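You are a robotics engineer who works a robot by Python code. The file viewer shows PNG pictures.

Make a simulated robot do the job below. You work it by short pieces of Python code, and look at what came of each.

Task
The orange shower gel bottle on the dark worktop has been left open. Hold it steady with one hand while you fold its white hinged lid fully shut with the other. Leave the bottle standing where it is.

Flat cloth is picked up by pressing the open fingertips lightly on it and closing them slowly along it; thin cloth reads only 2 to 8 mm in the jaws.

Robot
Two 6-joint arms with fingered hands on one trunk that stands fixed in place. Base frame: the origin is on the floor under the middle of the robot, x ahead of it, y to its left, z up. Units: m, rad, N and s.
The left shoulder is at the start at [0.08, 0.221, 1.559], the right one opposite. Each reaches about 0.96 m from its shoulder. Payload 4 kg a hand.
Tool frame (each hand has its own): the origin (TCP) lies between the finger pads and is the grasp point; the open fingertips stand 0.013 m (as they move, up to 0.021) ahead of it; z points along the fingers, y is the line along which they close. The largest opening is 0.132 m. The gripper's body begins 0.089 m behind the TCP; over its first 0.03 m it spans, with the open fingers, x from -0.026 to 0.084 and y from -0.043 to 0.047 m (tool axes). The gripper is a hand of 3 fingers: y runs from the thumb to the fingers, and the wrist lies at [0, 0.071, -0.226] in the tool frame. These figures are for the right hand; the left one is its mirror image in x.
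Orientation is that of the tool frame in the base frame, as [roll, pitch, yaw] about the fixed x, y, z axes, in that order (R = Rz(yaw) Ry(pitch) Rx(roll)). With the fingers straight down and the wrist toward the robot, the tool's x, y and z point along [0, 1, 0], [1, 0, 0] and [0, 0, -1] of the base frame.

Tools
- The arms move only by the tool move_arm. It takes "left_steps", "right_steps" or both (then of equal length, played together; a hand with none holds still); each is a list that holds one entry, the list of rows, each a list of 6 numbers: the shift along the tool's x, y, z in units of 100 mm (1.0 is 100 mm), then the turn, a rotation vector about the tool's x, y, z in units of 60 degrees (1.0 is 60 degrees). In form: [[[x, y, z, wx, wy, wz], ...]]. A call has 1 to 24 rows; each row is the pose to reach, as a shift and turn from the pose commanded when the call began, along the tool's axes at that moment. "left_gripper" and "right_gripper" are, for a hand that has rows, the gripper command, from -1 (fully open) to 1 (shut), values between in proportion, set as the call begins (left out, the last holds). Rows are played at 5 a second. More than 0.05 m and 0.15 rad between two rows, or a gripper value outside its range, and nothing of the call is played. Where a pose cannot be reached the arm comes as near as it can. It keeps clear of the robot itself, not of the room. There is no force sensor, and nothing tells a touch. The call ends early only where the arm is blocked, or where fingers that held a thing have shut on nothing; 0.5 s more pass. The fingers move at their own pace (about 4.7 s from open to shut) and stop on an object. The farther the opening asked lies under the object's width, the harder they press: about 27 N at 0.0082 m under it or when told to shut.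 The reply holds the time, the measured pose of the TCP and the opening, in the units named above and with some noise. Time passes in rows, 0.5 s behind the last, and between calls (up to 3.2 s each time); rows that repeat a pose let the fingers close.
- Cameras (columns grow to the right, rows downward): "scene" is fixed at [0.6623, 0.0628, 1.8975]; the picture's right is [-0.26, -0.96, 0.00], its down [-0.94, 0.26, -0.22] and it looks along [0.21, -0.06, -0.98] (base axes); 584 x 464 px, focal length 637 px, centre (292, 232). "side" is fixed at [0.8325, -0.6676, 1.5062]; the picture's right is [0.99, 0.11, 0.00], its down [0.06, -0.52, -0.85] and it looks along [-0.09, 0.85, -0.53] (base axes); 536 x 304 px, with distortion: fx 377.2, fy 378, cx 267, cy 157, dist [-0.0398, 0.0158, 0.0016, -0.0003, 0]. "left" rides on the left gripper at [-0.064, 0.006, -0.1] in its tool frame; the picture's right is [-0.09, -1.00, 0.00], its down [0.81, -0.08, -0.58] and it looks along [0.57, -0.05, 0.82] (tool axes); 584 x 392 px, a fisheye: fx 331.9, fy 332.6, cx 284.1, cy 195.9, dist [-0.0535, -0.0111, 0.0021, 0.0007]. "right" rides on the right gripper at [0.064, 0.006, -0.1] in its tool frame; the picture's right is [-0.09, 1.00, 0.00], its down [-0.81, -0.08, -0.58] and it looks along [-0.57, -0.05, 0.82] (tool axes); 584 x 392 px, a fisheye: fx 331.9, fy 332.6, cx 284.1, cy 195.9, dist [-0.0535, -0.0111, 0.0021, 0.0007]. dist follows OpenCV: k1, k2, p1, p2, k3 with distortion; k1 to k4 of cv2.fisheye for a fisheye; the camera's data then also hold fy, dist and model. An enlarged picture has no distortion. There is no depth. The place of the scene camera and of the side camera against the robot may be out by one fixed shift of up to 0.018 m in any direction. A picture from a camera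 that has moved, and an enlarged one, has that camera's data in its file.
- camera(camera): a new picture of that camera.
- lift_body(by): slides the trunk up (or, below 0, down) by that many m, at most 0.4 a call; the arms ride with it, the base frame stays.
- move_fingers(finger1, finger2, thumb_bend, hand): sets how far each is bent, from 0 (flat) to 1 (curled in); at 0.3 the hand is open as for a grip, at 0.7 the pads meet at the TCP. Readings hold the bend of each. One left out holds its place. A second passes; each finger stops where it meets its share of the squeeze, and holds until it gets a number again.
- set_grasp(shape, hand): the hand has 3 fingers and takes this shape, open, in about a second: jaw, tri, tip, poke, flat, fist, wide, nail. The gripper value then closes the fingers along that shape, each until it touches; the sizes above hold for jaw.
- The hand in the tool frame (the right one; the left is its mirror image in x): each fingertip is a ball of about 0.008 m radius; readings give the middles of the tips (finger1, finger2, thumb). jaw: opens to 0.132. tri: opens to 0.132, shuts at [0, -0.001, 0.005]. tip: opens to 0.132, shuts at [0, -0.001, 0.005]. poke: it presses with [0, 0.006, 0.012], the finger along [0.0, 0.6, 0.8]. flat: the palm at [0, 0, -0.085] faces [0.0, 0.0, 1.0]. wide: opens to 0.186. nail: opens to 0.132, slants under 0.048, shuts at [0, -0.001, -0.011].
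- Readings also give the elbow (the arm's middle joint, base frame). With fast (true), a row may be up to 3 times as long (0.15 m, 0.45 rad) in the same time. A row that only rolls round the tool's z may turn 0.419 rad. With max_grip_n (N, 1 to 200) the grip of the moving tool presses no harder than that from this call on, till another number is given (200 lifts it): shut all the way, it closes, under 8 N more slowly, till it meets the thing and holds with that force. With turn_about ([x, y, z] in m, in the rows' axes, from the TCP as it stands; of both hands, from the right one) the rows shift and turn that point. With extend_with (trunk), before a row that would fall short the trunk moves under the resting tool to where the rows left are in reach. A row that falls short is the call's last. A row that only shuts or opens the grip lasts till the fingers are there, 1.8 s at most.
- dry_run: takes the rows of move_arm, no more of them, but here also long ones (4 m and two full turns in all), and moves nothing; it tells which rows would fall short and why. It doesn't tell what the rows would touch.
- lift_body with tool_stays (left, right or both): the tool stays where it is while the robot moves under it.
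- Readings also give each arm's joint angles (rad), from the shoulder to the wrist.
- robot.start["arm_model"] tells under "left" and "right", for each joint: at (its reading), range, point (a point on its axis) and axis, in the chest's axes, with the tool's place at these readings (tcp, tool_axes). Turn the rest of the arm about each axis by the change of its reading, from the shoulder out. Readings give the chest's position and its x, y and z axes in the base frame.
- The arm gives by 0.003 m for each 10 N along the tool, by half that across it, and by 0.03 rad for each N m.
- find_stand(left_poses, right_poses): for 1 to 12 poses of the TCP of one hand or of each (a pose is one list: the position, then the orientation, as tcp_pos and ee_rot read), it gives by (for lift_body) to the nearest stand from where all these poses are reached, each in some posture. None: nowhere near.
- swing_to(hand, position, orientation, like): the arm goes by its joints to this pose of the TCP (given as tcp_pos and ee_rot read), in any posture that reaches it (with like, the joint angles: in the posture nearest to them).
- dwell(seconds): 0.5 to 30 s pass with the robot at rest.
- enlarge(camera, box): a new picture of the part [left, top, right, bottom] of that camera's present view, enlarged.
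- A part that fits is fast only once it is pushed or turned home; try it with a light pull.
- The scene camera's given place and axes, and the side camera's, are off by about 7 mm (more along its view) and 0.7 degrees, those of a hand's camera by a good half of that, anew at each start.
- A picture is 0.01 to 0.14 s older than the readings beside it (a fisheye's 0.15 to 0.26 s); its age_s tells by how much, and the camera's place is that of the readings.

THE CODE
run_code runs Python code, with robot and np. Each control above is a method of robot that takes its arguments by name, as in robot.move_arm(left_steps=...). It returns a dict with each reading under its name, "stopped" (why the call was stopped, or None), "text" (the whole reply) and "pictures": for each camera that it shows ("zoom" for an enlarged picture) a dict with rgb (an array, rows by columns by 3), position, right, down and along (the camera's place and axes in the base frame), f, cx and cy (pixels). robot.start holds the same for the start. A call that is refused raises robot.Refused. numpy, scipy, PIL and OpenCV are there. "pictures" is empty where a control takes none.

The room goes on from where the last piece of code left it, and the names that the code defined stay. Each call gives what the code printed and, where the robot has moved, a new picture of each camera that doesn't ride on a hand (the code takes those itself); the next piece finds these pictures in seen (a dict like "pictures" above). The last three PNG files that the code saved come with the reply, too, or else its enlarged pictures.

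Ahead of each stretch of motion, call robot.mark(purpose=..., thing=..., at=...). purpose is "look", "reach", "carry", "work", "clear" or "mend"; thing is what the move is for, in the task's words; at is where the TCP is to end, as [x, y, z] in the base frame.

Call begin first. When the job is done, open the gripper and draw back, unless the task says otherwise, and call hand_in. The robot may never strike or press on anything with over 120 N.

Request:
begin()

```text
The code runs in /workdir/runs/start0.
clock: 0.0
left_tcp_pos: [0.6015, 0.2219, 0.942]
left_ee_rot: [-3.139, 0.0, 1.572]
left_gripper_width: 0.1321
left_shape: jaw
left_bend: [0.3, 0.3, 0.3]
left_fingertips: [[-0.0123, 0.0732, 0.0045], [0.0113, 0.0736, 0.0042], [0.0006, -0.075, 0.0045]]
left_joint angles: [0.0, 0.679, 0.0, 0.642, 0.0, -2.018, 0.0]
left_elbow: [0.3466, 0.22, 1.2902]
right_tcp_pos: [0.6018, -0.2214, 0.9422]
right_ee_rot: [-3.14, 0.0, 1.57]
right_gripper_width: 0.1319
right_shape: jaw
right_bend: [0.3, 0.3, 0.3]
right_fingertips: [[0.012, 0.0738, 0.0049], [-0.0119, 0.0748, 0.0049], [0.0003, -0.0756, 0.0044]]
right_joint angles: [0.0, 0.679, 0.0, 0.646, 0.0, -2.019, 0.0]
right_elbow: [0.3486, -0.2212, 1.292]
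trunk travel left (down, up): [-0.812, 0.028]
chest position: [0.0057, 0.001, 1.5599]
chest axes: [[1.0, 0.0, -0.0036], [0.0, 1.0, 0.0], [0.0036, 0.0, 1.0]]
at 0 s; pictures: scene, side
```

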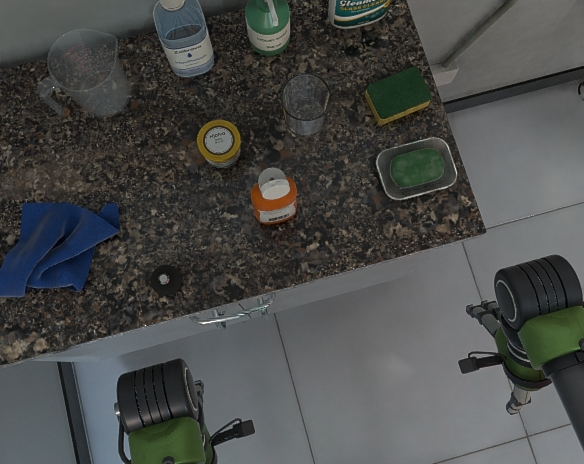

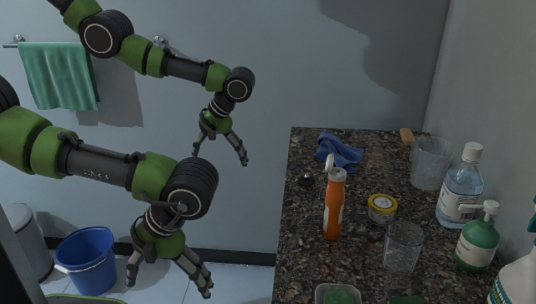

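```python
import cv2, json
from PIL import Image
print(robot.start.keys())
print(robot.start['arm_model'])
for k,p in robot.start['pictures'].items():
    print(k,{a:b for a,b in p.items() if a!='rgb'})
a=robot.enlarge(camera='scene',box=[230,155,320,235])
b=robot.enlarge(camera='side',box=[290,145,380,245])
c=robot.enlarge(camera='side',box=[312,148,360,194])
for r in (a,b,c):
    print({k:v for k,v in r['pictures']['zoom'].items() if k!='rgb'}, r['pictures']['zoom']['rgb'].shape)
```

```text
dict_keys(['stopped', 'text', 'clock', 'left_tcp_pos', 'left_ee_rot', 'left_gripper_width', 'left_shape', 'left_bend', 'left_fingertips', 'left_joint angles', 'left_elbow', 'right_tcp_pos', 'right_ee_rot', 'right_gripper_width', 'right_shape', 'right_bend', 'right_fingertips', 'right_joint angles', 'right_elbow', 'trunk travel left (down, up)', 'chest position', 'chest axes', 'pictures', 'arm_model'])
{'left': {'at': [0.0, 0.67858, 0.0, 0.64298, 0.00017, -2.01743, 0.00017], 'range': [[-1.8675, 1.8675], [-1.15192, 2.16421], [0.0, 0.0], [0.03491, 2.56563], [-2.86234, 2.86234], [-2.00713, 2.00713], [-3.00197, 3.00197]], 'point': [[0.074, 0.2208, 0.104], [0.0744, 0.2208, 0.0004], [0.1453, 0.2208, -0.0869], [0.3403, 0.2209, -0.2667], [0.4372, 0.2209, -0.3301], [0.6628, 0.2209, -0.3867], [0.6182, 0.2209, -0.4405]], 'axis': [[-0.0036, 0.0, 1.0], [0.0, -1.0, 0.0], [0.0, 0.0, 0.0], [0.0, -1.0, 0.0], [-0.97, 0.0, 0.2431], [0.0001, -1.0, 0.0001], [0.6382, 0.0001, 0.7699]], 'slides': [False, False, False, False, False, False, False], 'tcp': [0.5935, 0.2209, -0.6127], 'tool_axes': [[-0.0002, 1.0, 0.0], [1.0, 0.0002, 0.006], [0.006, 0.0, -1.0]]}, 'right': {'at': [0.0, 0.67806, 0.0, 0.64577, 0.0, -2.01987, 0.0], 'range': [[-1.8675, 1.8675], [-1.15192, 2.16421], [0.0, 0.0], [0.03491, 2.56563], [-2.86234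, 2.86234], [-2.00713, 2.00713], [-3.00197, 3.00197]], 'point': [[0.074, -0.2208, 0.104], [0.0744, -0.2208, 0.0004], [0.1453, -0.2208, -0.0869], [0.3401, -0.2208, -0.2669], [0.4372, -0.2208, -0.3301], [0.6629, -0.2208, -0.3861], [0.6183, -0.2208, -0.44]], 'axis': [[0.0036, 0.0, -1.0], [0.0, -1.0, 0.0], [0.0, 0.0, 0.0], [0.0, -1.0, 0.0], [0.9706, 0.0, -0.2409], [0.0, -1.0, 0.0001], [-0.6383, -0.0001, -0.7698]], 'slides': [False, False, False, False, False, False, False], 'tcp': [0.5936, -0.2208, -0.6121], 'tool_axes': [[-0.0001, 1.0, 0.0], [1.0, 0.0001, 0.0058], [0.0058, 0.0, -1.0]]}}
scene {'position': array([0.6623, 0.0628, 1.8975]), 'right': array([-0.2621, -0.965 ,  0.    ]), 'down': array([-0.9424,  0.2559, -0.2152]), 'along': array([ 0.2076, -0.0564, -0.9766]), 'f': 637.4, 'cx': 292.0, 'cy': 232.0, 'age_s': 0.04}
right {'position': array([ 0.6062, -0.157 ,  1.0423]), 'right': array([ 0.9956, -0.0934, -0.0031]), 'down': array([-0.0747, -0.8142,  0.5757]), 'along': array([-0.0563, -0.573 , -0.8177]), 'f': 331.9, 'cx': 284.1, 'cy': 195.9, 'fy': 332.6, 'dist': array([-0.0535, -0.0111,  0.0021,  0.0007]), 'model': 'fisheye', 'age_s': 0.168}
left {'position': array([0.6057, 0.1572, 1.0418]), 'right': array([-9.957e-01, -9.310e-02,  7.000e-04]), 'down': array([-0.0757,  0.8144,  0.5752]), 'along': array([-0.0541,  0.5728, -0.818 ]), 'f': 331.9, 'cx': 284.1, 'cy': 195.9, 'fy': 332.6, 'dist': array([-0.0535, -0.0111,  0.0021,  0.0007]), 'model': 'fisheye', 'age_s': 0.215}
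side {'position': array([ 0.8325, -0.6676,  1.5062]), 'right': array([0.9938, 0.1114, 0.    ]), 'down': array([ 0.0585, -0.5219, -0.851 ]), 'along': array([-0.0948,  0.8457, -0.5252]), 'f': 377.2, 'cx': 267.0, 'cy': 157.0, 'fy': 378.0, 'dist': array([-0.0398,  0.0158,  0.0016, -0.0003,  0.    ]), 'model': 'radial', 'age_s': 0.05}
{'position': array([0.6623, 0.0628, 1.8975]), 'right': array([-0.2621, -0.965 ,  0.    ]), 'down': array([-0.9424,  0.2559, -0.2152]), 'along': array([ 0.2076, -0.0564, -0.9766]), 'f': 3697.0, 'cx': 390.6, 'cy': 446.6, 'age_s': 0.04} (464, 584, 3)
{'position': array([ 0.8325, -0.6676,  1.5062]), 'right': array([0.9938, 0.1114, 0.    ]), 'down': array([ 0.0585, -0.5219, -0.851 ]), 'along': array([-0.0948,  0.8457, -0.5252]), 'f': 1152.4, 'cx': 59.2, 'cy': 36.8, 'age_s': 0.05} (306, 536, 3)
{'position': array([ 0.8325, -0.6676,  1.5062]), 'right': array([0.9938, 0.1114, 0.    ]), 'down': array([ 0.0585, -0.5219, -0.851 ]), 'along': array([-0.0948,  0.8457, -0.5252]), 'f': 2511.0, 'cx': -192.4, 'cy': 60.3, 'age_s': 0.05} (306, 536, 3)
at 0 s; pictures: 002_zoom.png, 003_zoom.png, 004_zoom.png
```

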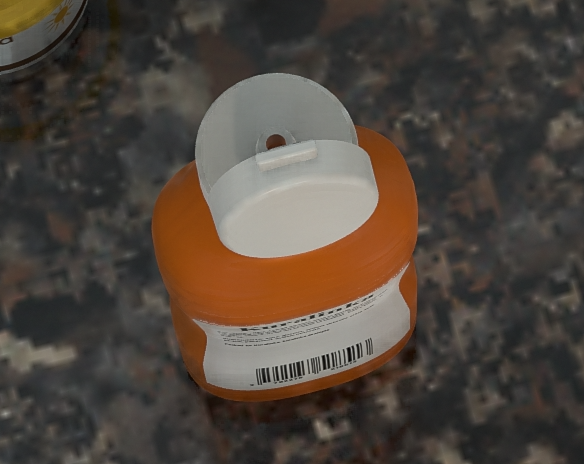

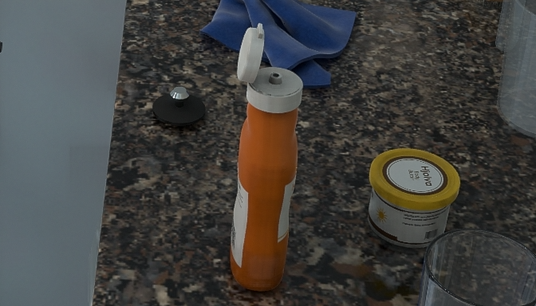

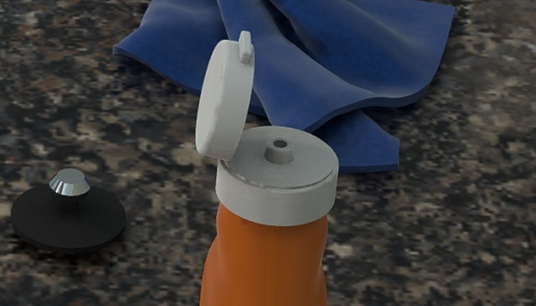

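```python
def ray(p,u,v):
    if p.get('model')=='fisheye':
        K=np.array([[p['f'],0,p['cx']],[0,p['fy'],p['cy']],[0,0,1.]])
        x,y=cv2.fisheye.undistortPoints(np.array([[[u,v]]],float),K,np.array(p['dist'],float))[0,0]
    elif p.get('model')=='radial':
        K=np.array([[p['f'],0,p['cx']],[0,p['fy'],p['cy']],[0,0,1.]])
        x,y=cv2.undistortPoints(np.array([[[u,v]]],float),K,np.array(p['dist'],float))[0,0]
    else:
        x=(u-p['cx'])/p['f'];y=(v-p['cy'])/p['f']
    d=np.array(p['along'])+x*np.array(p['right'])+y*np.array(p['down'])
    return np.array(p['position']),d/np.linalg.norm(d)
def tri(*rs):
    A=np.zeros((3,3));b=np.zeros(3)
    for o,d in rs:
        M=np.eye(3)-np.outer(d,d);A+=M;b+=M@o
    x=np.linalg.solve(A,b)
    return x,[np.linalg.norm(np.cross(x-o,d)) for o,d in rs]
def atz(r,z):
    o,d=r;return o+d*(z-o[2])/d[2]
def proj(p,X):
    X=np.atleast_2d(X)-p['position']
    c=np.stack([X@p['right'],X@p['down'],X@p['along']],1)
    K=np.array([[p['f'],0,p['cx']],[0,p.get('fy',p['f']),p['cy']],[0,0,1.]])
    if p.get('model')=='fisheye':
        return cv2.fisheye.projectPoints(c[None],np.zeros(3),np.zeros(3),K,np.array(p['dist'],float))[0][0]
    D=np.array(p['dist'],float) if p.get('model')=='radial' else np.zeros(5)
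    return cv2.projectPoints(c,np.zeros(3),np.zeros(3),K,D)[0][:,0]
np.set_printoptions(precision=4,suppress=True)
A=a['pictures']['zoom'];B=b['pictures']['zoom'];C=c['pictures']['zoom']
print('spout',tri(ray(A,275,142),ray(C,280,143)))
print('tab',tri(ray(A,286,152),ray(C,245,42)))
def zoom(cam,box): return robot.enlarge(camera=cam,box=box)['pictures']['zoom']
def save(p,name,s=1):
    im=Image.fromarray(np.asarray(p['rgb'] if isinstance(p,dict) else p).astype(np.uint8))
    if s!=1: im=im.resize((int(im.width*s),int(im.height*s)),Image.LANCZOS)
    im.save(name)
save(robot.start['pictures']['left'],'l.png');save(robot.start['pictures']['right'],'r.png')
save(robot.start['pictures']['scene'],'s.png',2)
```

```text
spout (array([0.9135, 0.0211, 1.0594]), [np.float64(0.005032051464261091), np.float64(0.005032051464261459)])
tab (array([0.8991, 0.0211, 1.0965]), [np.float64(0.005154571009350238), np.float64(0.0051545710093506125)])
at 0 s; pictures: l.png, r.png, s.png
```

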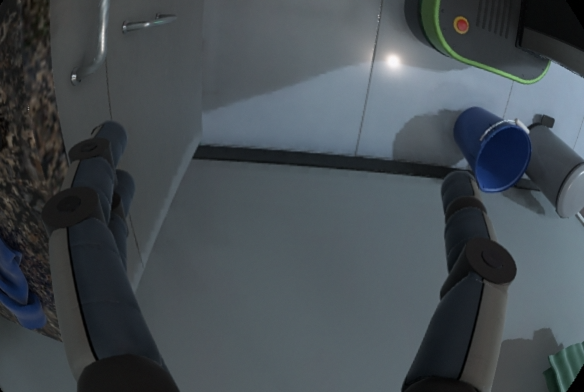

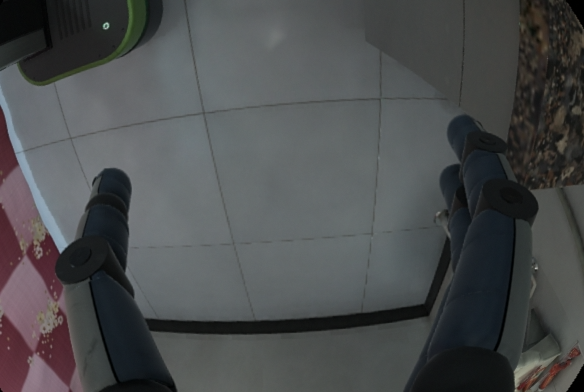

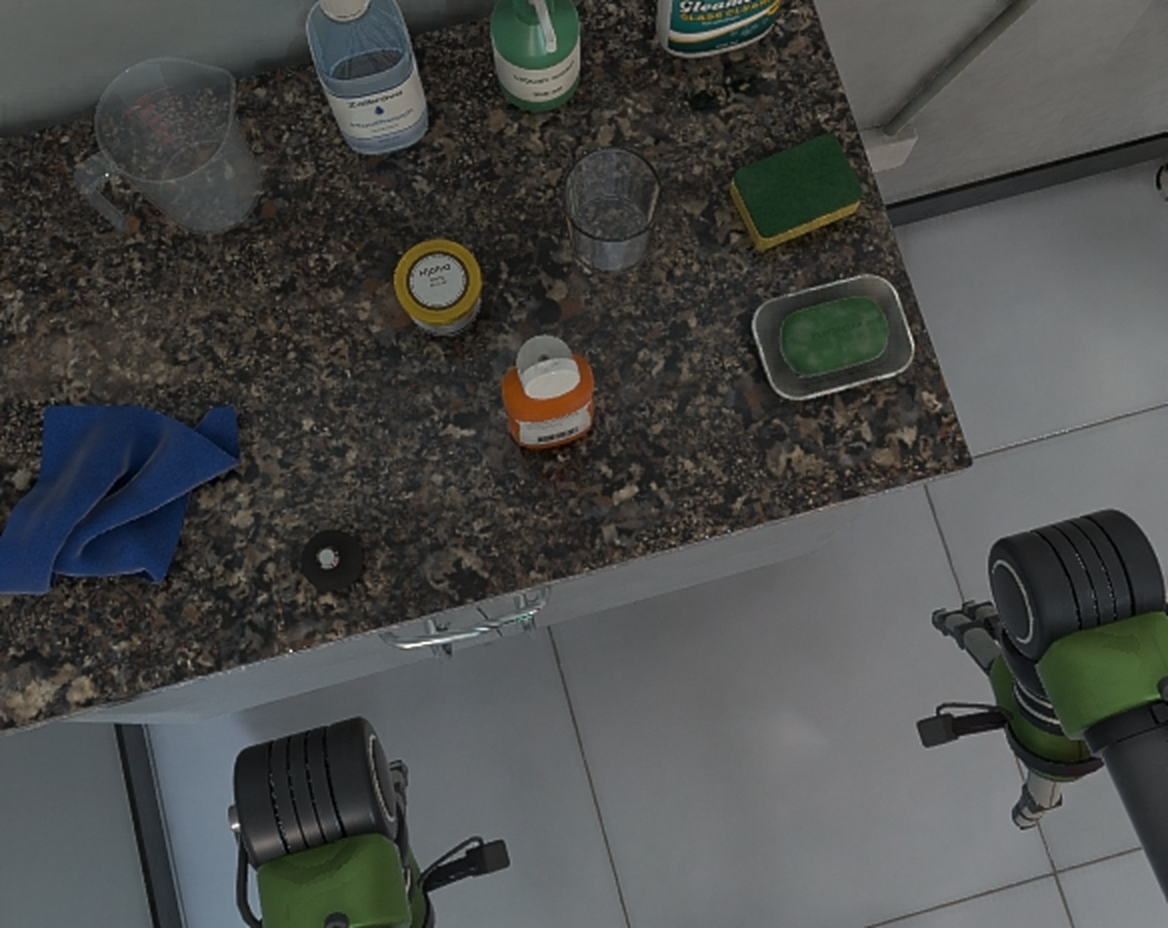

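```python
from scipy.spatial.transform import Rotation as Rot, Slerp
S=robot.start
def pose(r,h): return np.array(r[h+'_tcp_pos'],float),Rot.from_euler('xyz',r[h+'_ee_rot']).as_matrix()
def tips(r,h):
    p,R=pose(r,h);return p+np.array(r[h+'_fingertips'])@R.T
def over(p,X,name,s=2,col=(255,0,0),rad=None):
    im=cv2.resize(np.ascontiguousarray(p['rgb']).astype(np.uint8),None,fx=s,fy=s,interpolation=cv2.INTER_CUBIC)
    if X is not None:
      for x,(u,v) in zip(np.atleast_2d(X),proj(p,X)):
        if abs(u)>5000 or abs(v)>5000: continue
        cv2.circle(im,(int(u*s),int(v*s)),2,col,-1)
        if rad: cv2.circle(im,(int(u*s),int(v*s)),int(s*rad*p['f']/((x-p['position'])@p['along'])),col,1)
    Image.fromarray(im).save(name)
T=np.vstack([tips(S,'left'),tips(S,'right')]);print(T)
print(proj(S['pictures']['scene'],T));print(proj(S['pictures']['side'],T))
z1=zoom('scene',[440,290,580,425]);z2=zoom('side',[170,115,270,175]);z3=zoom('side',[110,240,225,304])
over(z1,T,'1.png',rad=.008);over(z2,T,'2.png',rad=.008);over(z3,T,'3.png',rad=.008)
```

```text
[[ 0.6747  0.2097  0.9373]
 [ 0.6751  0.2333  0.9376]
 [ 0.5265  0.2224  0.9377]
 [ 0.6756 -0.2095  0.9372]
 [ 0.6766 -0.2334  0.9372]
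 [ 0.5262 -0.221   0.9379]]
[[192.8364 391.0287]
 [177.0036 395.1456]
 [208.1413 497.8108]
 [464.8537 314.9811]
 [479.7556 310.1599]
 [505.3531 412.6552]]
[[245.8875 163.1023]
 [247.3278 158.5789]
 [195.5196 157.5112]
 [210.7815 283.7816]
 [208.2118 294.4098]
 [131.7508 280.9292]]
at 0 s; pictures: 1.png, 2.png, 3.png
```

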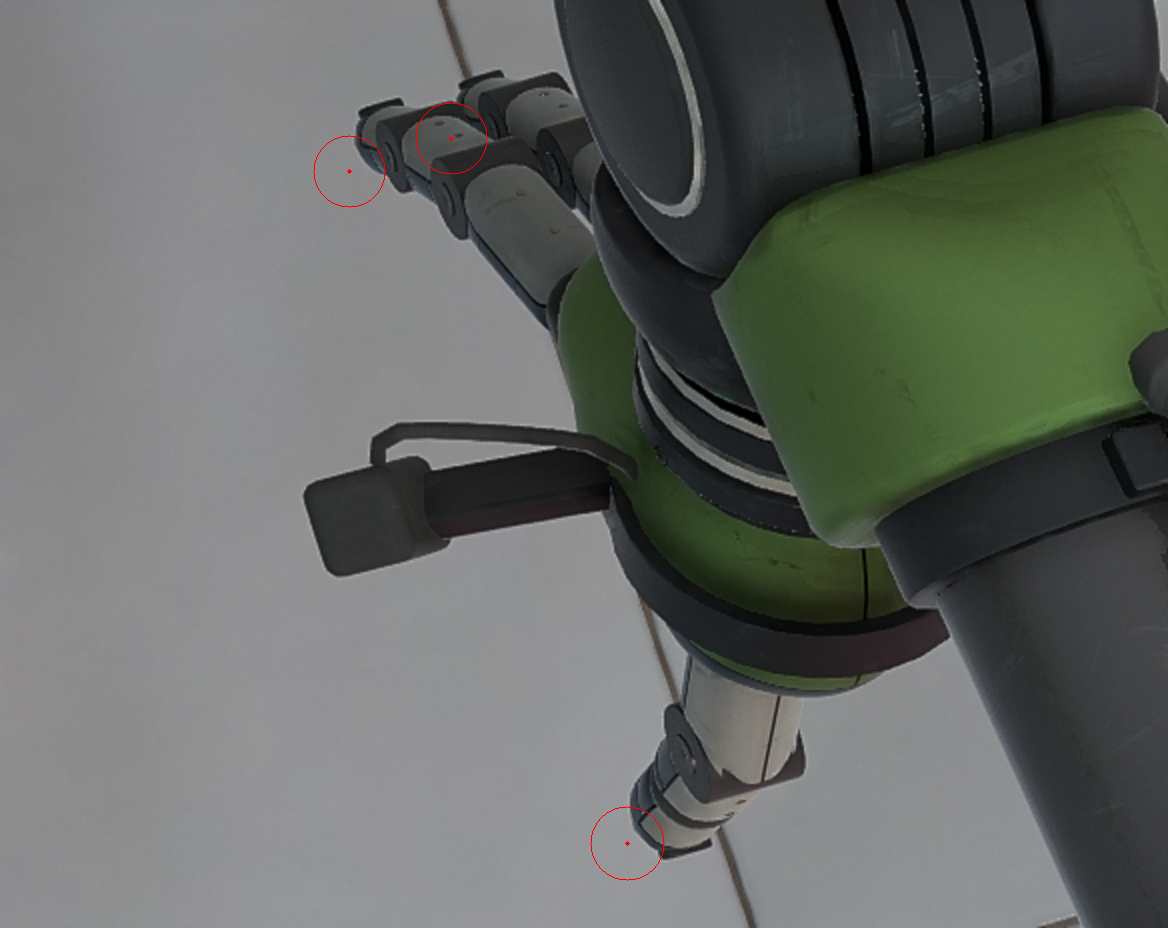

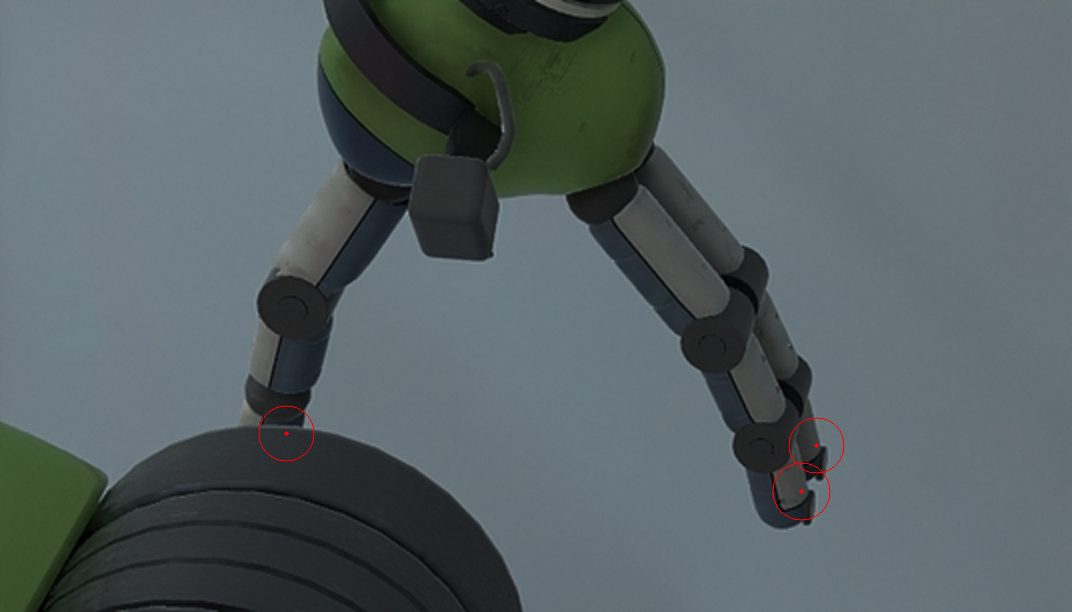

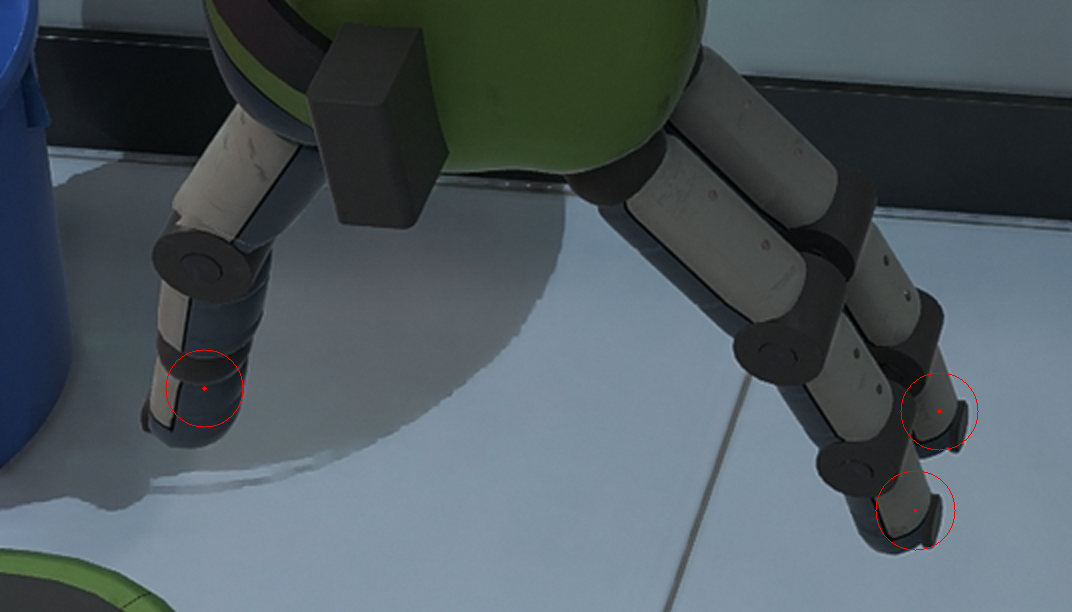

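```python
def shift_of(obs):
    ds=[]
    for p,X,(u,v) in obs:
        o,d=ray(p,u/2,v/2);e=(X-o)-d*((X-o)@d);ds.append(e)
    print(np.array(ds));return np.mean(ds,0)
dsc=shift_of([(z1,T[3],(390,139)),(z1,T[4],(493,107)),(z1,T[5],(667,812))])
dsd=shift_of([(z2,T[0],(781,501)),(z3,T[4],(896,515)),(z3,T[3],(923,420)),(z3,T[5],(192,407))])
def fix(p):
    q=dict(p)
    if abs(p['position'][2]-1.8975)<.002: q['position']=p['position']+dsc
    elif abs(p['position'][1]+.6676)<.002: q['position']=p['position']+dsd
    return q
A_,B_,C_=fix(A),fix(B),fix(C);SC=fix(S['pictures']['scene']);SD=fix(S['pictures']['side'])
print('spout',tri(ray(A_,275,142),ray(C_,280,143)))
print('tab',tri(ray(A_,286,152),ray(C_,245,42)))
print('plug knob',tri(ray(SC,163.5,279),ray(C_,70,176)))
print('jar top',tri(ray(SC,219,140),ray(B_,414,176)))
a2=fix(zoom('scene',[245,160,305,230]));b2=fix(zoom('side',[300,195,370,245]));c2=fix(zoom('side',[316,150,356,186]))
save(a2,'1.png',2);save(b2,'2.png',2);save(c2,'3.png',2)
```

```text
[[-0.0043  0.01   -0.003 ]
 [-0.004   0.0099 -0.0033]
 [-0.0041  0.0094 -0.0023]]
[[0.0054 0.0024 0.0021]
 [0.0036 0.0014 0.0001]
 [0.003  0.0018 0.0006]
 [0.0016 0.0033 0.0017]]
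spout (array([0.9141, 0.031 , 1.0542]), [np.float64(0.0011678785307634367), np.float64(0.0011678785307636065)])
tab (array([0.8996, 0.0311, 1.0918]), [np.float64(0.001303432322908636), np.float64(0.0013034323229084799)])
plug knob (array([0.8489, 0.2297, 0.9012]), [np.float64(0.00039175262301007553), np.float64(0.00039175262301014465)])
jar top (array([1.039 , 0.0901, 0.9271]), [np.float64(0.0013841240922467558), np.float64(0.0013841240922469636)])
at 0 s; pictures: 1.png, 2.png, 3.png
```

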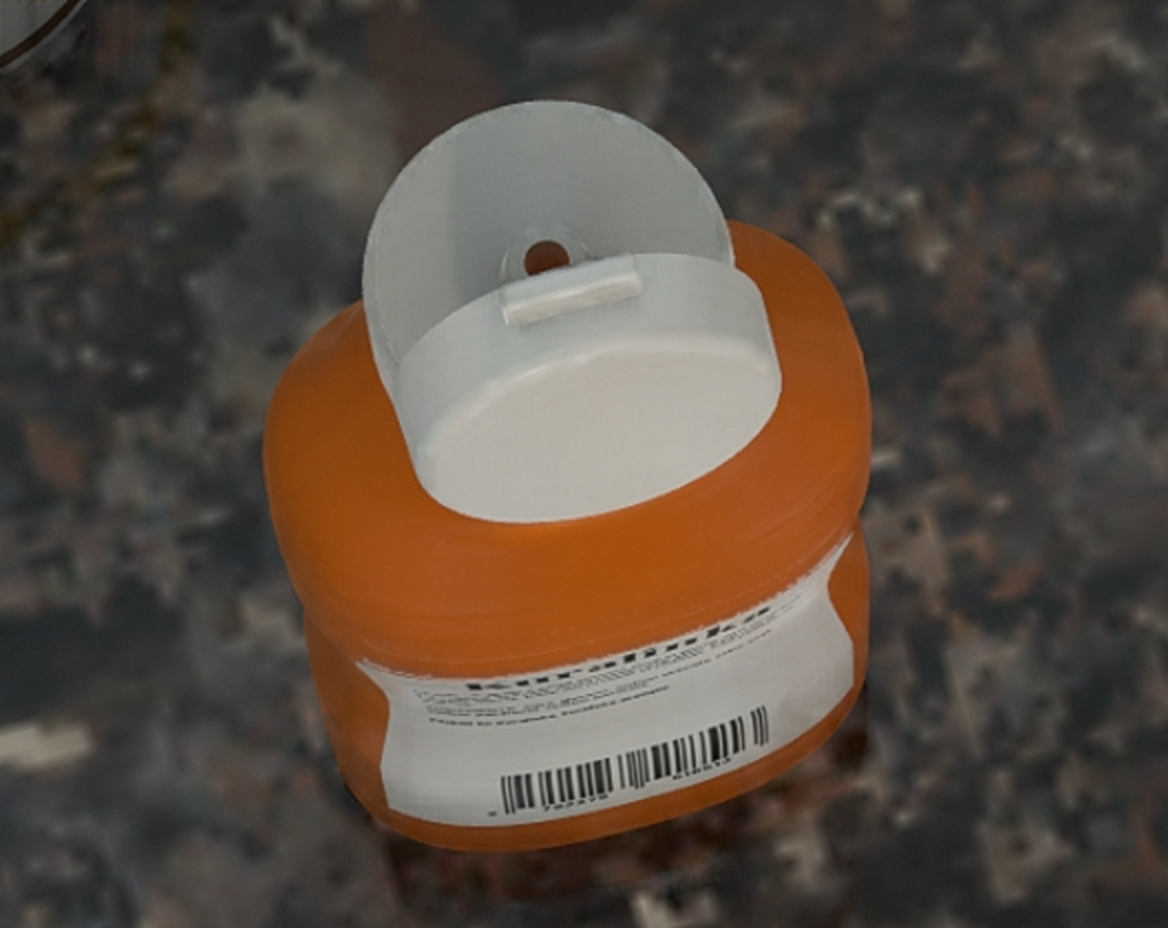

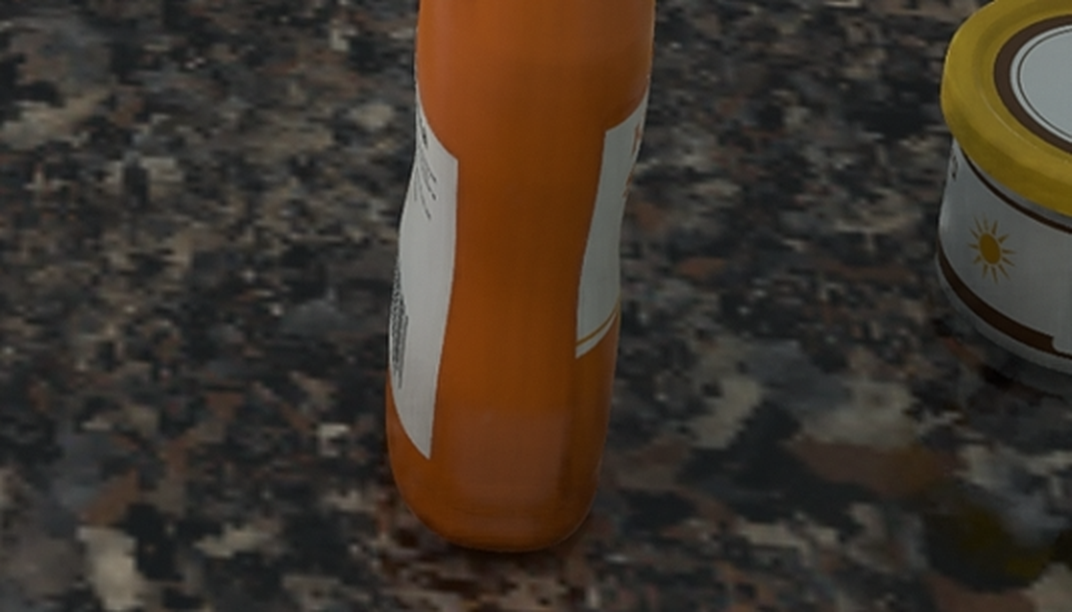

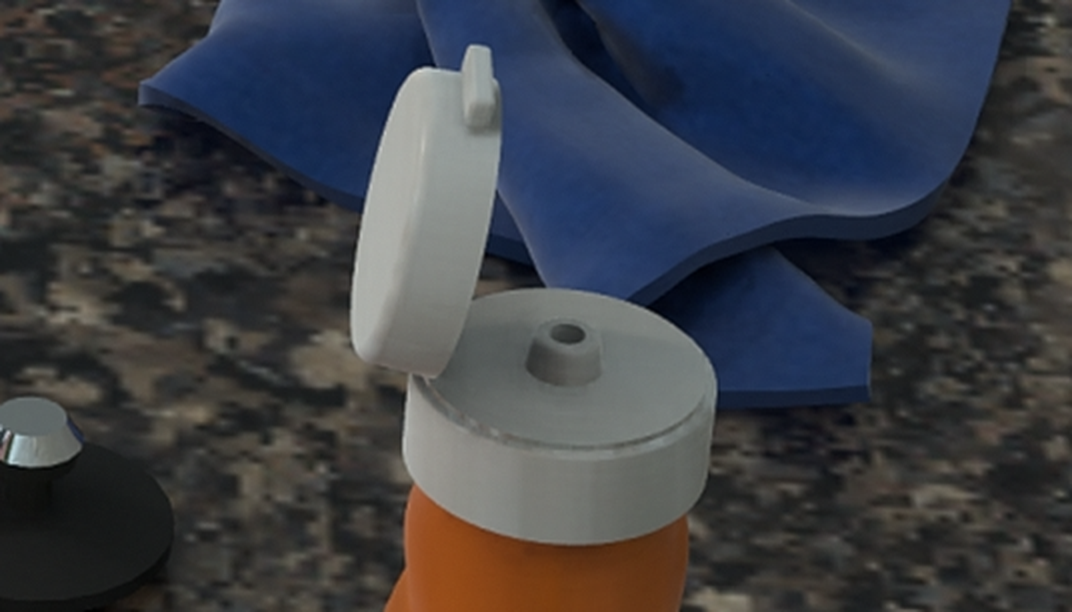

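```python
def aty(r,y):
    o,d=r;return o+d*(y-o[1])/d[1]
def r2(p,u,v): return ray(p,u/2,v/2)
print('spout',tri(r2(a2,546,261),r2(c2,567,333)))
print('tab L',tri(r2(a2,505,303),r2(c2,478,47)));print('tab R',tri(r2(a2,637,270),r2(c2,481,110)))
for n,(u,v) in dict(capL=(408,375),capR=(718,380),spoutbase=(564,366),lidtopback=(415,80),lidbotback=(358,345),lidtopfront=(498,95)).items(): print(n,aty(r2(c2,u,v),.031))
for n,(u,v) in dict(capL=(362,280),capR=(735,272),capT=(548,99)).items(): print(n,atz(r2(a2,u,v),1.049))
for n,(u,v) in dict(shL=(263,460),shR=(872,420)).items(): print(n,atz(r2(a2,u,v),1.0))
for n,(u,v) in dict(bL=(500,815),bR=(770,742),labL=(388,808),labR=(853,688),bot=(480,852)).items(): print(n,atz(r2(a2,u,v),.89))
print('label corner',tri(r2(a2,853,688),r2(b2,431,458)),tri(r2(a2,852,535),r2(b2,458,160)))
for u,v in [(417,30),(655,30),(410,190),(626,200),(387,380),(615,380)]: print(aty(r2(b2,u,v),.031))
print('bottom',aty(r2(b2,500,552),.031-.03))
zt=.868
for n,(u,v,z) in dict(edge1=(485,233,zt),edge2=(0,366,zt),side=(410,0,zt),soapA=(376,160,.9),soapB=(390,199,.9),soapC=(457,180,.9),glass=(306,96,.97),plug=(166,280,zt),cloth=(119,230,.88)).items(): print(n,atz(ray(SC,u,v),z))
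print('glass',tri(ray(SC,306,96),ray(SD,404,233)))
for z in (.86,.87,.88): print(z,atz(ray(SD,281,220),z),atz(ray(SC,250,297),z))
```

```text
spout (array([0.9141, 0.031 , 1.0539]), [np.float64(0.0010463765373951283), np.float64(0.0010463765373949093)])
tab L (array([0.8996, 0.0379, 1.0914]), [np.float64(0.0009530463525200565), np.float64(0.0009530463525197101)])
tab R (array([0.8996, 0.0243, 1.0904]), [np.float64(0.0010470614088897755), np.float64(0.001047061408889936)])
capL [0.8936 0.031  1.0456]
capR [0.9327 0.031  1.0478]
spoutbase [0.9132 0.031  1.0485]
lidtopback [0.8907 0.031  1.0899]
lidbotback [0.8869 0.031  1.0497]
lidtopfront [0.9011 0.031  1.0884]
capL [0.9197 0.0499 1.049 ]
capR [0.9103 0.0121 1.049 ]
capT [0.9337 0.0261 1.049 ]
shL [0.9177 0.0642 1.    ]
shR [ 0.9046 -0.0015  1.    ]
bL [0.8985 0.0465 0.89  ]
bR [0.8987 0.0122 0.89  ]
labL [0.9029 0.0595 0.89  ]
labR [0.9026 0.0006 0.89  ]
bot [0.8946 0.05   0.89  ]
label corner (array([0.9009, 0.0011, 0.8965]), [np.float64(7.827491947381592e-05), np.float64(7.827491947364447e-05)]) (array([0.9002, 0.0017, 0.969 ]), [np.float64(0.0004340353372657721), np.float64(0.0004340353372659558)])
[0.8924 0.031  0.9755]
[0.9361 0.031  0.9792]
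[0.8942 0.031  0.937 ]
[0.935  0.031  0.9383]
[0.8936 0.031  0.8886]
[0.9376 0.031  0.8931]
bottom [0.9159 0.001  0.8738]
edge1 [ 0.7914 -0.2933  0.868 ]
edge2 [0.7883 0.5141 0.868 ]
side [ 1.232  -0.3025  0.868 ]
soapA [ 0.9501 -0.1493  0.9   ]
soapB [ 0.8808 -0.152   0.9   ]
soapC [ 0.8828 -0.2666  0.9   ]
glass [ 1.0585 -0.0588  0.97  ]
plug [0.853  0.2314 0.868 ]
cloth [0.951  0.2854 0.88  ]
glass (array([ 1.0562, -0.059 ,  0.9674]), [np.float64(0.00307045464339329), np.float64(0.0030704546433934746)])
0.86 [0.7892 0.0749 0.86  ] [0.7916 0.1071 0.86  ]
0.87 [0.7899 0.0634 0.87  ] [0.7903 0.1067 0.87  ]
0.88 [0.7906 0.052  0.88  ] [0.789  0.1064 0.88  ]
at 0 s; pictures: none, as the robot has not moved
```

```python
from scipy.optimize import least_squares
AM=S['arm_model']
def fk(h,q,chest):
    m=AM[h];R=np.eye(3);t=np.zeros(3);pts=[]
    for i in range(7):
        ax=np.array(m['axis'][i]);p=np.array(m['point'][i]);pts.append(R@p+t+chest)
        if not ax.any():continue
        Ri=Rot.from_rotvec(ax/np.linalg.norm(ax)*(q[i]-m['at'][i])).as_matrix()
        t=t+R@(p-Ri@p);R=R@Ri
    return R@np.array(m['tcp'])+t+chest,R@np.array(m['tool_axes']).T,pts
def ik(h,p,R,q0,chest):
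    def f(x):
        q=np.insert(x,2,0);pp,RR,_=fk(h,q,chest)
        return np.r_[pp-p,.3*Rot.from_matrix(RR@R.T).as_rotvec()]
    s=least_squares(f,np.delete(q0,2));return np.insert(s.x,2,0),np.linalg.norm(s.fun)
def hs(h,pitch,yaw=0,roll=0):
    R0=np.array([[0,0,-1],[0,1,0],[1,0,0]]).T if h=='left' else np.array([[0,0,1],[0,-1,0],[1,0,0]]).T
    return Rot.from_euler('xyz',[roll,pitch,yaw],degrees=True).as_matrix()@R0
def P6(p,R): return [float(x) for x in np.r_[p,Rot.from_matrix(R).as_euler('xyz')]]
ch=np.array(S['chest position'])
RLg=hs('left',5);RR=hs('right',38,5,10)
print(RR, RR@[0,.6,.8])
print(robot.find_stand(left_poses=[P6([.906,.031,.948],RLg)],right_poses=[P6([.86,.031,1.08],RR),P6([.925,.031,1.06],RR)])['text'])
def interp(p0,R0,p1,R1,n):
    sl=Slerp([0,1],Rot.from_matrix([R0,R1]));return [(np.array(p0)+(np.array(p1)-p0)*s,sl(s).as_matrix()) for s in np.linspace(0,1,n+1)[1:]]
D=np.array([0,0,-.29])
for h,w,g in (('left',([.76,.06,1.0],hs('left',20,-5)),([.906,.031,.948],RLg)),('right',([.76,-.10,1.10],RR),([.925,.031,1.06],RR))):
    q=np.array(S[h+'_joint angles']);print(h)
    for p,R in interp(*pose(S,h),*w,6):
        q,e=ik(h,p,R,q,ch);print(p,q,round(e,4))
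    for s in (.33,.66,1):
        q,e=ik(h,p,R,q,ch+D*s);print('trunk',q,round(e,4))
    for p,R in interp(*w,*g,4):
        q,e=ik(h,p,R,q,ch+D);print(p,q,round(e,4))
```

```text
[[ 0.6191 -0.0207  0.785 ]
 [-0.1201 -0.9904  0.0687]
 [ 0.776  -0.1368 -0.6157]] [ 0.6156 -0.5393 -0.5746]
by: None
left
[0.6279 0.1949 0.9517] [ 0.0371  0.62    0.      0.7712  0.2547 -1.9317  0.1394] 0.0
[0.6543 0.1679 0.9613] [ 0.0591  0.5279  0.      0.9279  0.4887 -1.7992  0.2706] 0.0
[0.6807 0.1409 0.971 ] [ 0.0579  0.4399  0.      1.0315  0.6935 -1.5869  0.3641] 0.0
[0.7072 0.114  0.9807] [ 0.0251  0.3667  0.      1.0737  0.8858 -1.3043  0.3999] 0.0
[0.7336 0.087  0.9903] [-0.0458  0.3291  0.      1.0352  1.1199 -0.9684  0.3398] 0.0
[0.76 0.06 1.  ] [-0.153   0.3604  0.      0.8782  1.5671 -0.6364  0.0333] 0.0
trunk [-0.1529  0.2713  0.      1.2991  1.1527 -0.7081  0.5579] 0.0
trunk [-0.1528  0.2796  0.      1.5666  0.9112 -0.8515  0.895 ] 0.0
trunk [-0.1527  0.3576  0.      1.7526  0.7669 -1.029   1.138 ] 0.0
[0.7965 0.0527 0.987 ] [-0.1662  0.4094  0.      1.5882  0.8196 -0.8845  1.0069] 0.0
[0.833  0.0455 0.974 ] [-0.1781  0.4774  0.      1.3982  0.9178 -0.7416  0.8356] 0.0
[0.8695 0.0382 0.961 ] [-0.1885  0.5678  0.      1.1683  1.0991 -0.6071  0.5835] 0.0
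[0.906 0.031 0.948] [-0.1977  0.6996  0.      0.8582  1.4504 -0.5053  0.1578] 0.0
right
[ 0.6282 -0.2012  0.9685] [ 0.045   0.6487  0.      0.7687  0.2592 -1.9971  0.1969] 0.0
[ 0.6545 -0.1809  0.9948] [ 0.0733  0.5779  0.      0.9511  0.5047 -1.9324  0.4171] 0.0
[ 0.6809 -0.1607  1.0211] [ 0.0817  0.5029  0.      1.1095  0.7044 -1.7837  0.6233] 0.0
[ 0.7073 -0.1405  1.0474] [ 0.0639  0.4286  0.      1.2409  0.8436 -1.5595  0.8002] 0.0
[ 0.7336 -0.1202  1.0737] [ 0.0142  0.3657  0.      1.3353  0.9217 -1.2704  0.9525] 0.0
[ 0.76 -0.1   1.1 ] [-0.0686  0.3299  0.      1.379   0.9386 -0.9278  1.0995] 0.0
trunk [-0.0685  0.3727  0.      1.5978  0.8122 -1.0964  1.3362] 0.0
trunk [-0.0685  0.4756  0.      1.7372  0.7425 -1.2697  1.5195] 0.0
trunk [-0.0684  0.6338  0.      1.806   0.7093 -1.4399  1.6735] 0.0
[ 0.8013 -0.0673  1.09  ] [-0.1231  0.706   0.      1.6229  0.6774 -1.3306  1.6309] 0.0
[ 0.8425 -0.0345  1.08  ] [-0.1694  0.795   0.      1.4106  0.6627 -1.2118  1.5799] 0.0
[ 0.8838 -0.0018  1.07  ] [-0.2091  0.9086  0.      1.1514  0.6705 -1.0766  1.5102] 0.0
[0.925 0.031 1.06 ] [-0.2433  1.0742  0.      0.7875  0.7252 -0.904   1.387 ] 0.0
at 0 s; pictures: scene, side
```

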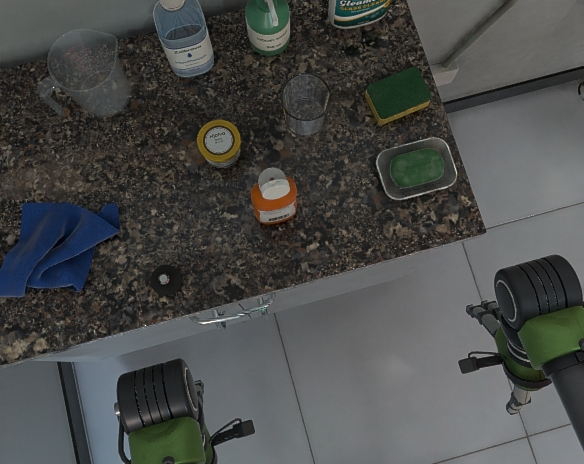

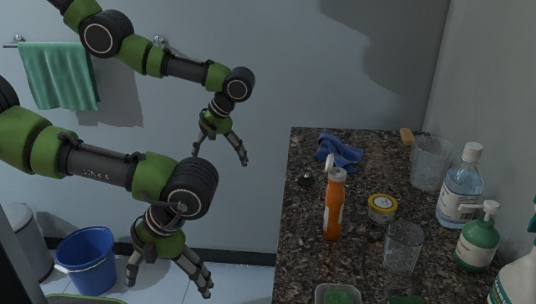

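```python
def fs(l=None,r=None):
    k={}
    if l:k['left_poses']=[P6(*x) for x in l]
    if r:k['right_poses']=[P6(*x) for x in r]
    return robot.find_stand(**k)['text']
for pit in (0,5,10,15): print('L',pit,fs(l=[([.906,.031,.948],hs('left',pit))]))
for pit,yaw,roll in ((38,5,10),(30,5,10),(30,0,0),(25,0,0),(35,10,25),(20,0,0)):
    print('R',pit,yaw,roll,fs(r=[([.86,.031,1.08],hs('right',pit,yaw,roll))]),fs(r=[([.925,.031,1.06],hs('right',pit,yaw,roll))]))
def rows(p0,R0,ps): return [[[float(x) for x in np.r_[R0.T@(p-p0)/.1,Rot.from_matrix(R0.T@R).as_rotvec()/(np.pi/3)]] for p,R in ps]]
print(robot.dry_run(right_steps=rows(*pose(S,'right'),interp(*pose(S,'right'),[.76,-.1,1.1],RR,8)+[(np.array([.925,.031,1.06]),RR)]))['text'])
print(robot.dry_run(left_steps=rows(*pose(S,'left'),interp(*pose(S,'left'),[.76,.06,1.0],hs('left',20,-5),8)+[(np.array([.906,.031,.948]),RLg)]))['text'])
```

```text
code7:7: UserWarning: Gimbal lock detected. Setting third angle to zero since it is not possible to uniquely determine all angles.
  for pit in (0,5,10,15): print('L',pit,fs(l=[([.906,.031,.948],hs('left',pit))]))
L 0 by: -0.6
L 5 by: -0.6
L 10 by: -0.5
L 15 by: -0.5
R 38 5 10 by: -0.3 by: None
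R 30 5 10 by: -0.3 by: -0.4
R 30 0 0 by: -0.3 by: -0.3
R 25 0 0 by: -0.3 by: -0.4
R 35 10 25 by: -0.3 by: -0.4
R 20 0 0 by: -0.4 by: -0.4
right hand would fall short: row 1, 9 (row 1: joint 5 at its end (1 is at the shoulder); short by 0.016 m and 0.122 rad; the last pose is in reach with the trunk moved by -0.15 m; with extend_with the robot looks for a place from which the rows are in reach)
right fingertips at the last pose, as now bent (base frame): [[0.931, -0.042, 1.058], [0.916, -0.04, 1.04], [0.926, 0.106, 1.07]]
left hand would fall short: row 9 (row 9: the arm is stretched; short by 0.116 m and 0.227 rad; the last pose is in reach with the trunk moved by -0.35 m; with extend_with the robot looks for a place from which the rows are in reach)
left fingertips at the last pose, as now bent (base frame): [[0.909, 0.104, 0.962], [0.907, 0.104, 0.938], [0.907, -0.045, 0.95]]
at 0 s; pictures: scene, side
```

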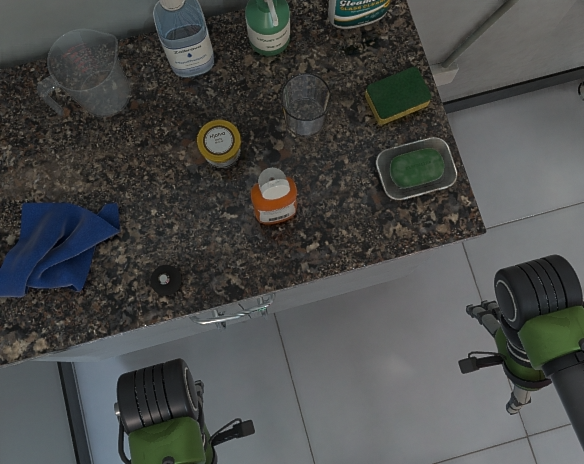

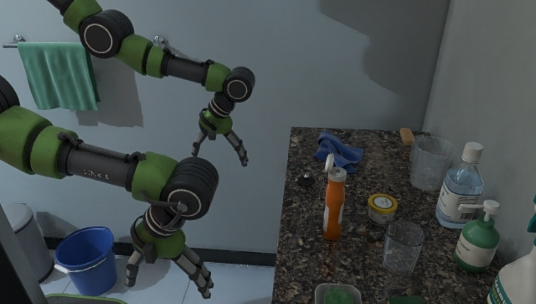

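```python
RLg=hs('left',8);RR=hs('right',33,3,8)
WL=(np.array([.77,.05,1.01]),hs('left',18,-3));WR=(np.array([.77,-.08,1.12]),RR)
def jpath(h,r,w,n):
    ch=np.array(r['chest position']);q0=np.array(r[h+'_joint angles']);p0,R0=pose(r,h)
    q0,_=ik(h,p0,R0,q0,ch);q=q0
    for p,R in interp(p0,R0,*w,10): q,e=ik(h,p,R,q,ch)
    out=[]
    for s in np.linspace(0,1,n+1)[1:]:
        s=.5*s+.5*(3*s*s-2*s**3);p,R,_=fk(h,q0+(q-q0)*s,ch);out.append((p,Rot.from_matrix(R).as_matrix()))
    print(h,q);return out
def steps(p0,R0,ps):
    o=[]
    for p,R in ps:
        o.append((np.linalg.norm(p-p0),Rot.from_matrix(R0.T@R).magnitude()));p0,R0=p,R
    return np.max(o,0)
pl=jpath('left',S,WL,19);pr=jpath('right',S,WR,19)
print(steps(*pose(S,'left'),pl),steps(*pose(S,'right'),pr))
for x,y in zip(pl,pr):print(x[0],y[0])
print(robot.dry_run(left_steps=rows(*pose(S,'left'),pl),right_steps=rows(*pose(S,'right'),pr))['text'])
print(fs(r=[([.86,.031,1.08],RR),([.92,.031,1.065],RR)]))
D=np.array([0,0,-.35])
print(ik('left',np.array([.906,.031,.948]),RLg,[-.2,.7,0,.85,1.4,-.5,.15],ch+D),ik('right',np.array([.92,.031,1.065]),RR,[-.2,1.,0,.85,.7,-.9,1.4],ch+D))
```

```text
left [-0.1864  0.3844  0.      0.8491  1.6473 -0.5722 -0.041 ]
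right [-0.1194  0.3315  0.      1.3924  0.9162 -0.8368  1.0721]
[0.0281 0.1323] [0.021  0.1312]
[0.6081 0.207  0.9364] [ 0.6115 -0.2158  0.9402]
[0.6166 0.1885 0.9308] [ 0.6236 -0.2089  0.9386]
[0.6266 0.1671 0.9261] [ 0.6375 -0.2006  0.9381]
[0.6381 0.1435 0.9233] [ 0.6527 -0.1913  0.9391]
[0.6508 0.1189 0.9231] [ 0.6688 -0.1812  0.9421]
[0.6644 0.0945 0.9257] [ 0.6851 -0.1706  0.9474]
[0.6786 0.0715 0.9314] [ 0.701  -0.1598  0.9551]
[0.6929 0.0512 0.9398] [ 0.716  -0.1491  0.9652]
[0.707  0.0345 0.9503] [ 0.7295 -0.1388  0.9775]
[0.7204 0.0221 0.962 ] [ 0.7413 -0.1291  0.9916]
[0.7327 0.0142 0.974 ] [ 0.7511 -0.1201  1.007 ]
[0.7435 0.0108 0.9852] [ 0.7588 -0.112   1.0232]
[0.7525 0.0114 0.9948] [ 0.7645 -0.1049  1.0398]
[0.7595 0.0152 1.0024] [ 0.7683 -0.0986  1.0562]
[0.7647 0.0213 1.0076] [ 0.7705 -0.0933  1.0719]
[0.768  0.0287 1.0105] [ 0.7715 -0.0888  1.0865]
[0.7697 0.0364 1.0116] [ 0.7715 -0.0851  1.0996]
[0.7702 0.0437 1.0112] [ 0.7709 -0.0822  1.1109]
[0.77 0.05 1.01] [ 0.77 -0.08  1.12]
every row is in reach
left fingertips at the last pose, as now bent (base frame): [[0.779, 0.122, 1.022], [0.771, 0.123, 0.999], [0.766, -0.026, 1.01]]
right fingertips at the last pose, as now bent (base frame): [[0.775, -0.154, 1.121], [0.762, -0.151, 1.101], [0.771, -0.005, 1.129]]
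by: -0.3
(array([-0.1972,  0.7003,  0.    ,  1.0659,  1.0506, -0.5888,  0.6352]), np.float64(1.9831345214316965e-10)) (array([-0.2572,  1.0675,  0.    ,  0.9531,  0.6315, -0.9582,  1.4584]), np.float64(2.1738686178086944e-12))
at 0 s; pictures: scene, side
```

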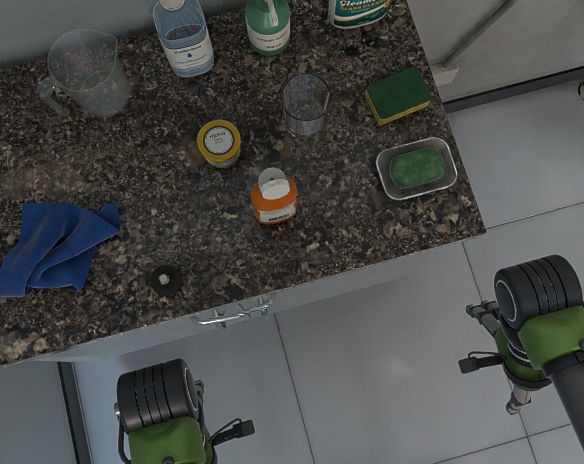

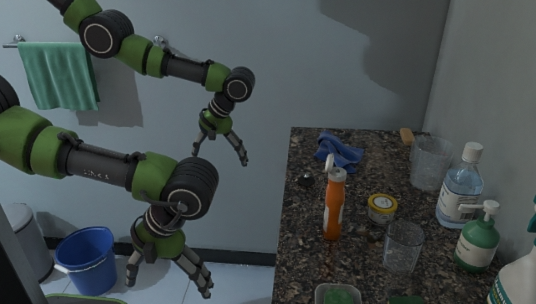

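```python
def spheres(h,p,R,op=.075,opf=None):
    opf=op if opf is None else opf
    s=[(0,.071,-.226,.06),(0,.04,-.185,.04),(0,.01,-.15,.04),(0,.015,-.115,.032),(0,-.015,-.115,.032),(.066,.006,-.105,.02),(.045,.006,-.13,.015)]
    for t in np.linspace(0,1,6):
        z=-.085+.095*t;k=min(1,t*1.6)
        s+=[(.012,.03+(max(opf,.05)-.03)*k,z,.011),(-.012,.03+(max(opf,.05)-.03)*k,z,.011),(0,-.03-(op-.03)*k,z,.012)]
    s=np.array(s)
    if h=='left':s[:,0]*=-1
    return p+s[:,:3]@R.T,s[:,3]
def clear(l,r,ol=.06):
    a,ra=spheres('left',*l,op=ol);b,rb=spheres('right',*r,op=.035,opf=.06)
    return (np.linalg.norm(a[:,None]-b[None],axis=2)-ra[:,None]-rb[None]).min()
WL=(np.array([.77,.05,1.0]),hs('left',18,-3));WR=(np.array([.77,-.11,1.11]),RR)
n=18
def ease(p0,R0,p1,R1,n,k=.5):
    sl=Slerp([0,1],Rot.from_matrix([R0,R1]));s=np.linspace(0,1,n+1)[1:];s=np.clip((1-k)*s+k*(3*s*s-2*s**3),0,1)
    return [(np.array(p0)+(np.array(p1)-p0)*t,sl(t).as_matrix()) for t in s]
pl=ease(*pose(S,'left'),*WL,n);pr=jpath('right',S,WR,n)
print(steps(*pose(S,'left'),pl),steps(*pose(S,'right'),pr))
print(np.array([clear(x,y) for x,y in zip(pl,pr)]))
print(robot.dry_run(left_steps=rows(*pose(S,'left'),pl),right_steps=rows(*pose(S,'right'),pr))['text'])
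print([clear((np.array([.906,.031,.948]),RLg),(np.array(p),RR)) for p in ([.85,.031,1.08],[.92,.031,1.06])])
```

```text
right [-0.0597  0.3228  0.      1.376   0.9726 -0.87    0.9991]
[0.0172 0.1308] [0.0208 0.1374]
[0.2651 0.2576 0.249  0.2396 0.2298 0.2199 0.2101 0.201  0.1929 0.1742
 0.1519 0.1328 0.1179 0.1078 0.1024 0.101  0.1007 0.1021]
every row is in reach
left fingertips at the last pose, as now bent (base frame): [[0.779, 0.122, 1.012], [0.771, 0.123, 0.989], [0.766, -0.026, 1.0]]
right fingertips at the last pose, as now bent (base frame): [[0.775, -0.184, 1.111], [0.762, -0.181, 1.091], [0.771, -0.035, 1.119]]
[np.float64(0.04254398264586315), np.float64(0.04522355725173684)]
at 0 s; pictures: scene, side
```

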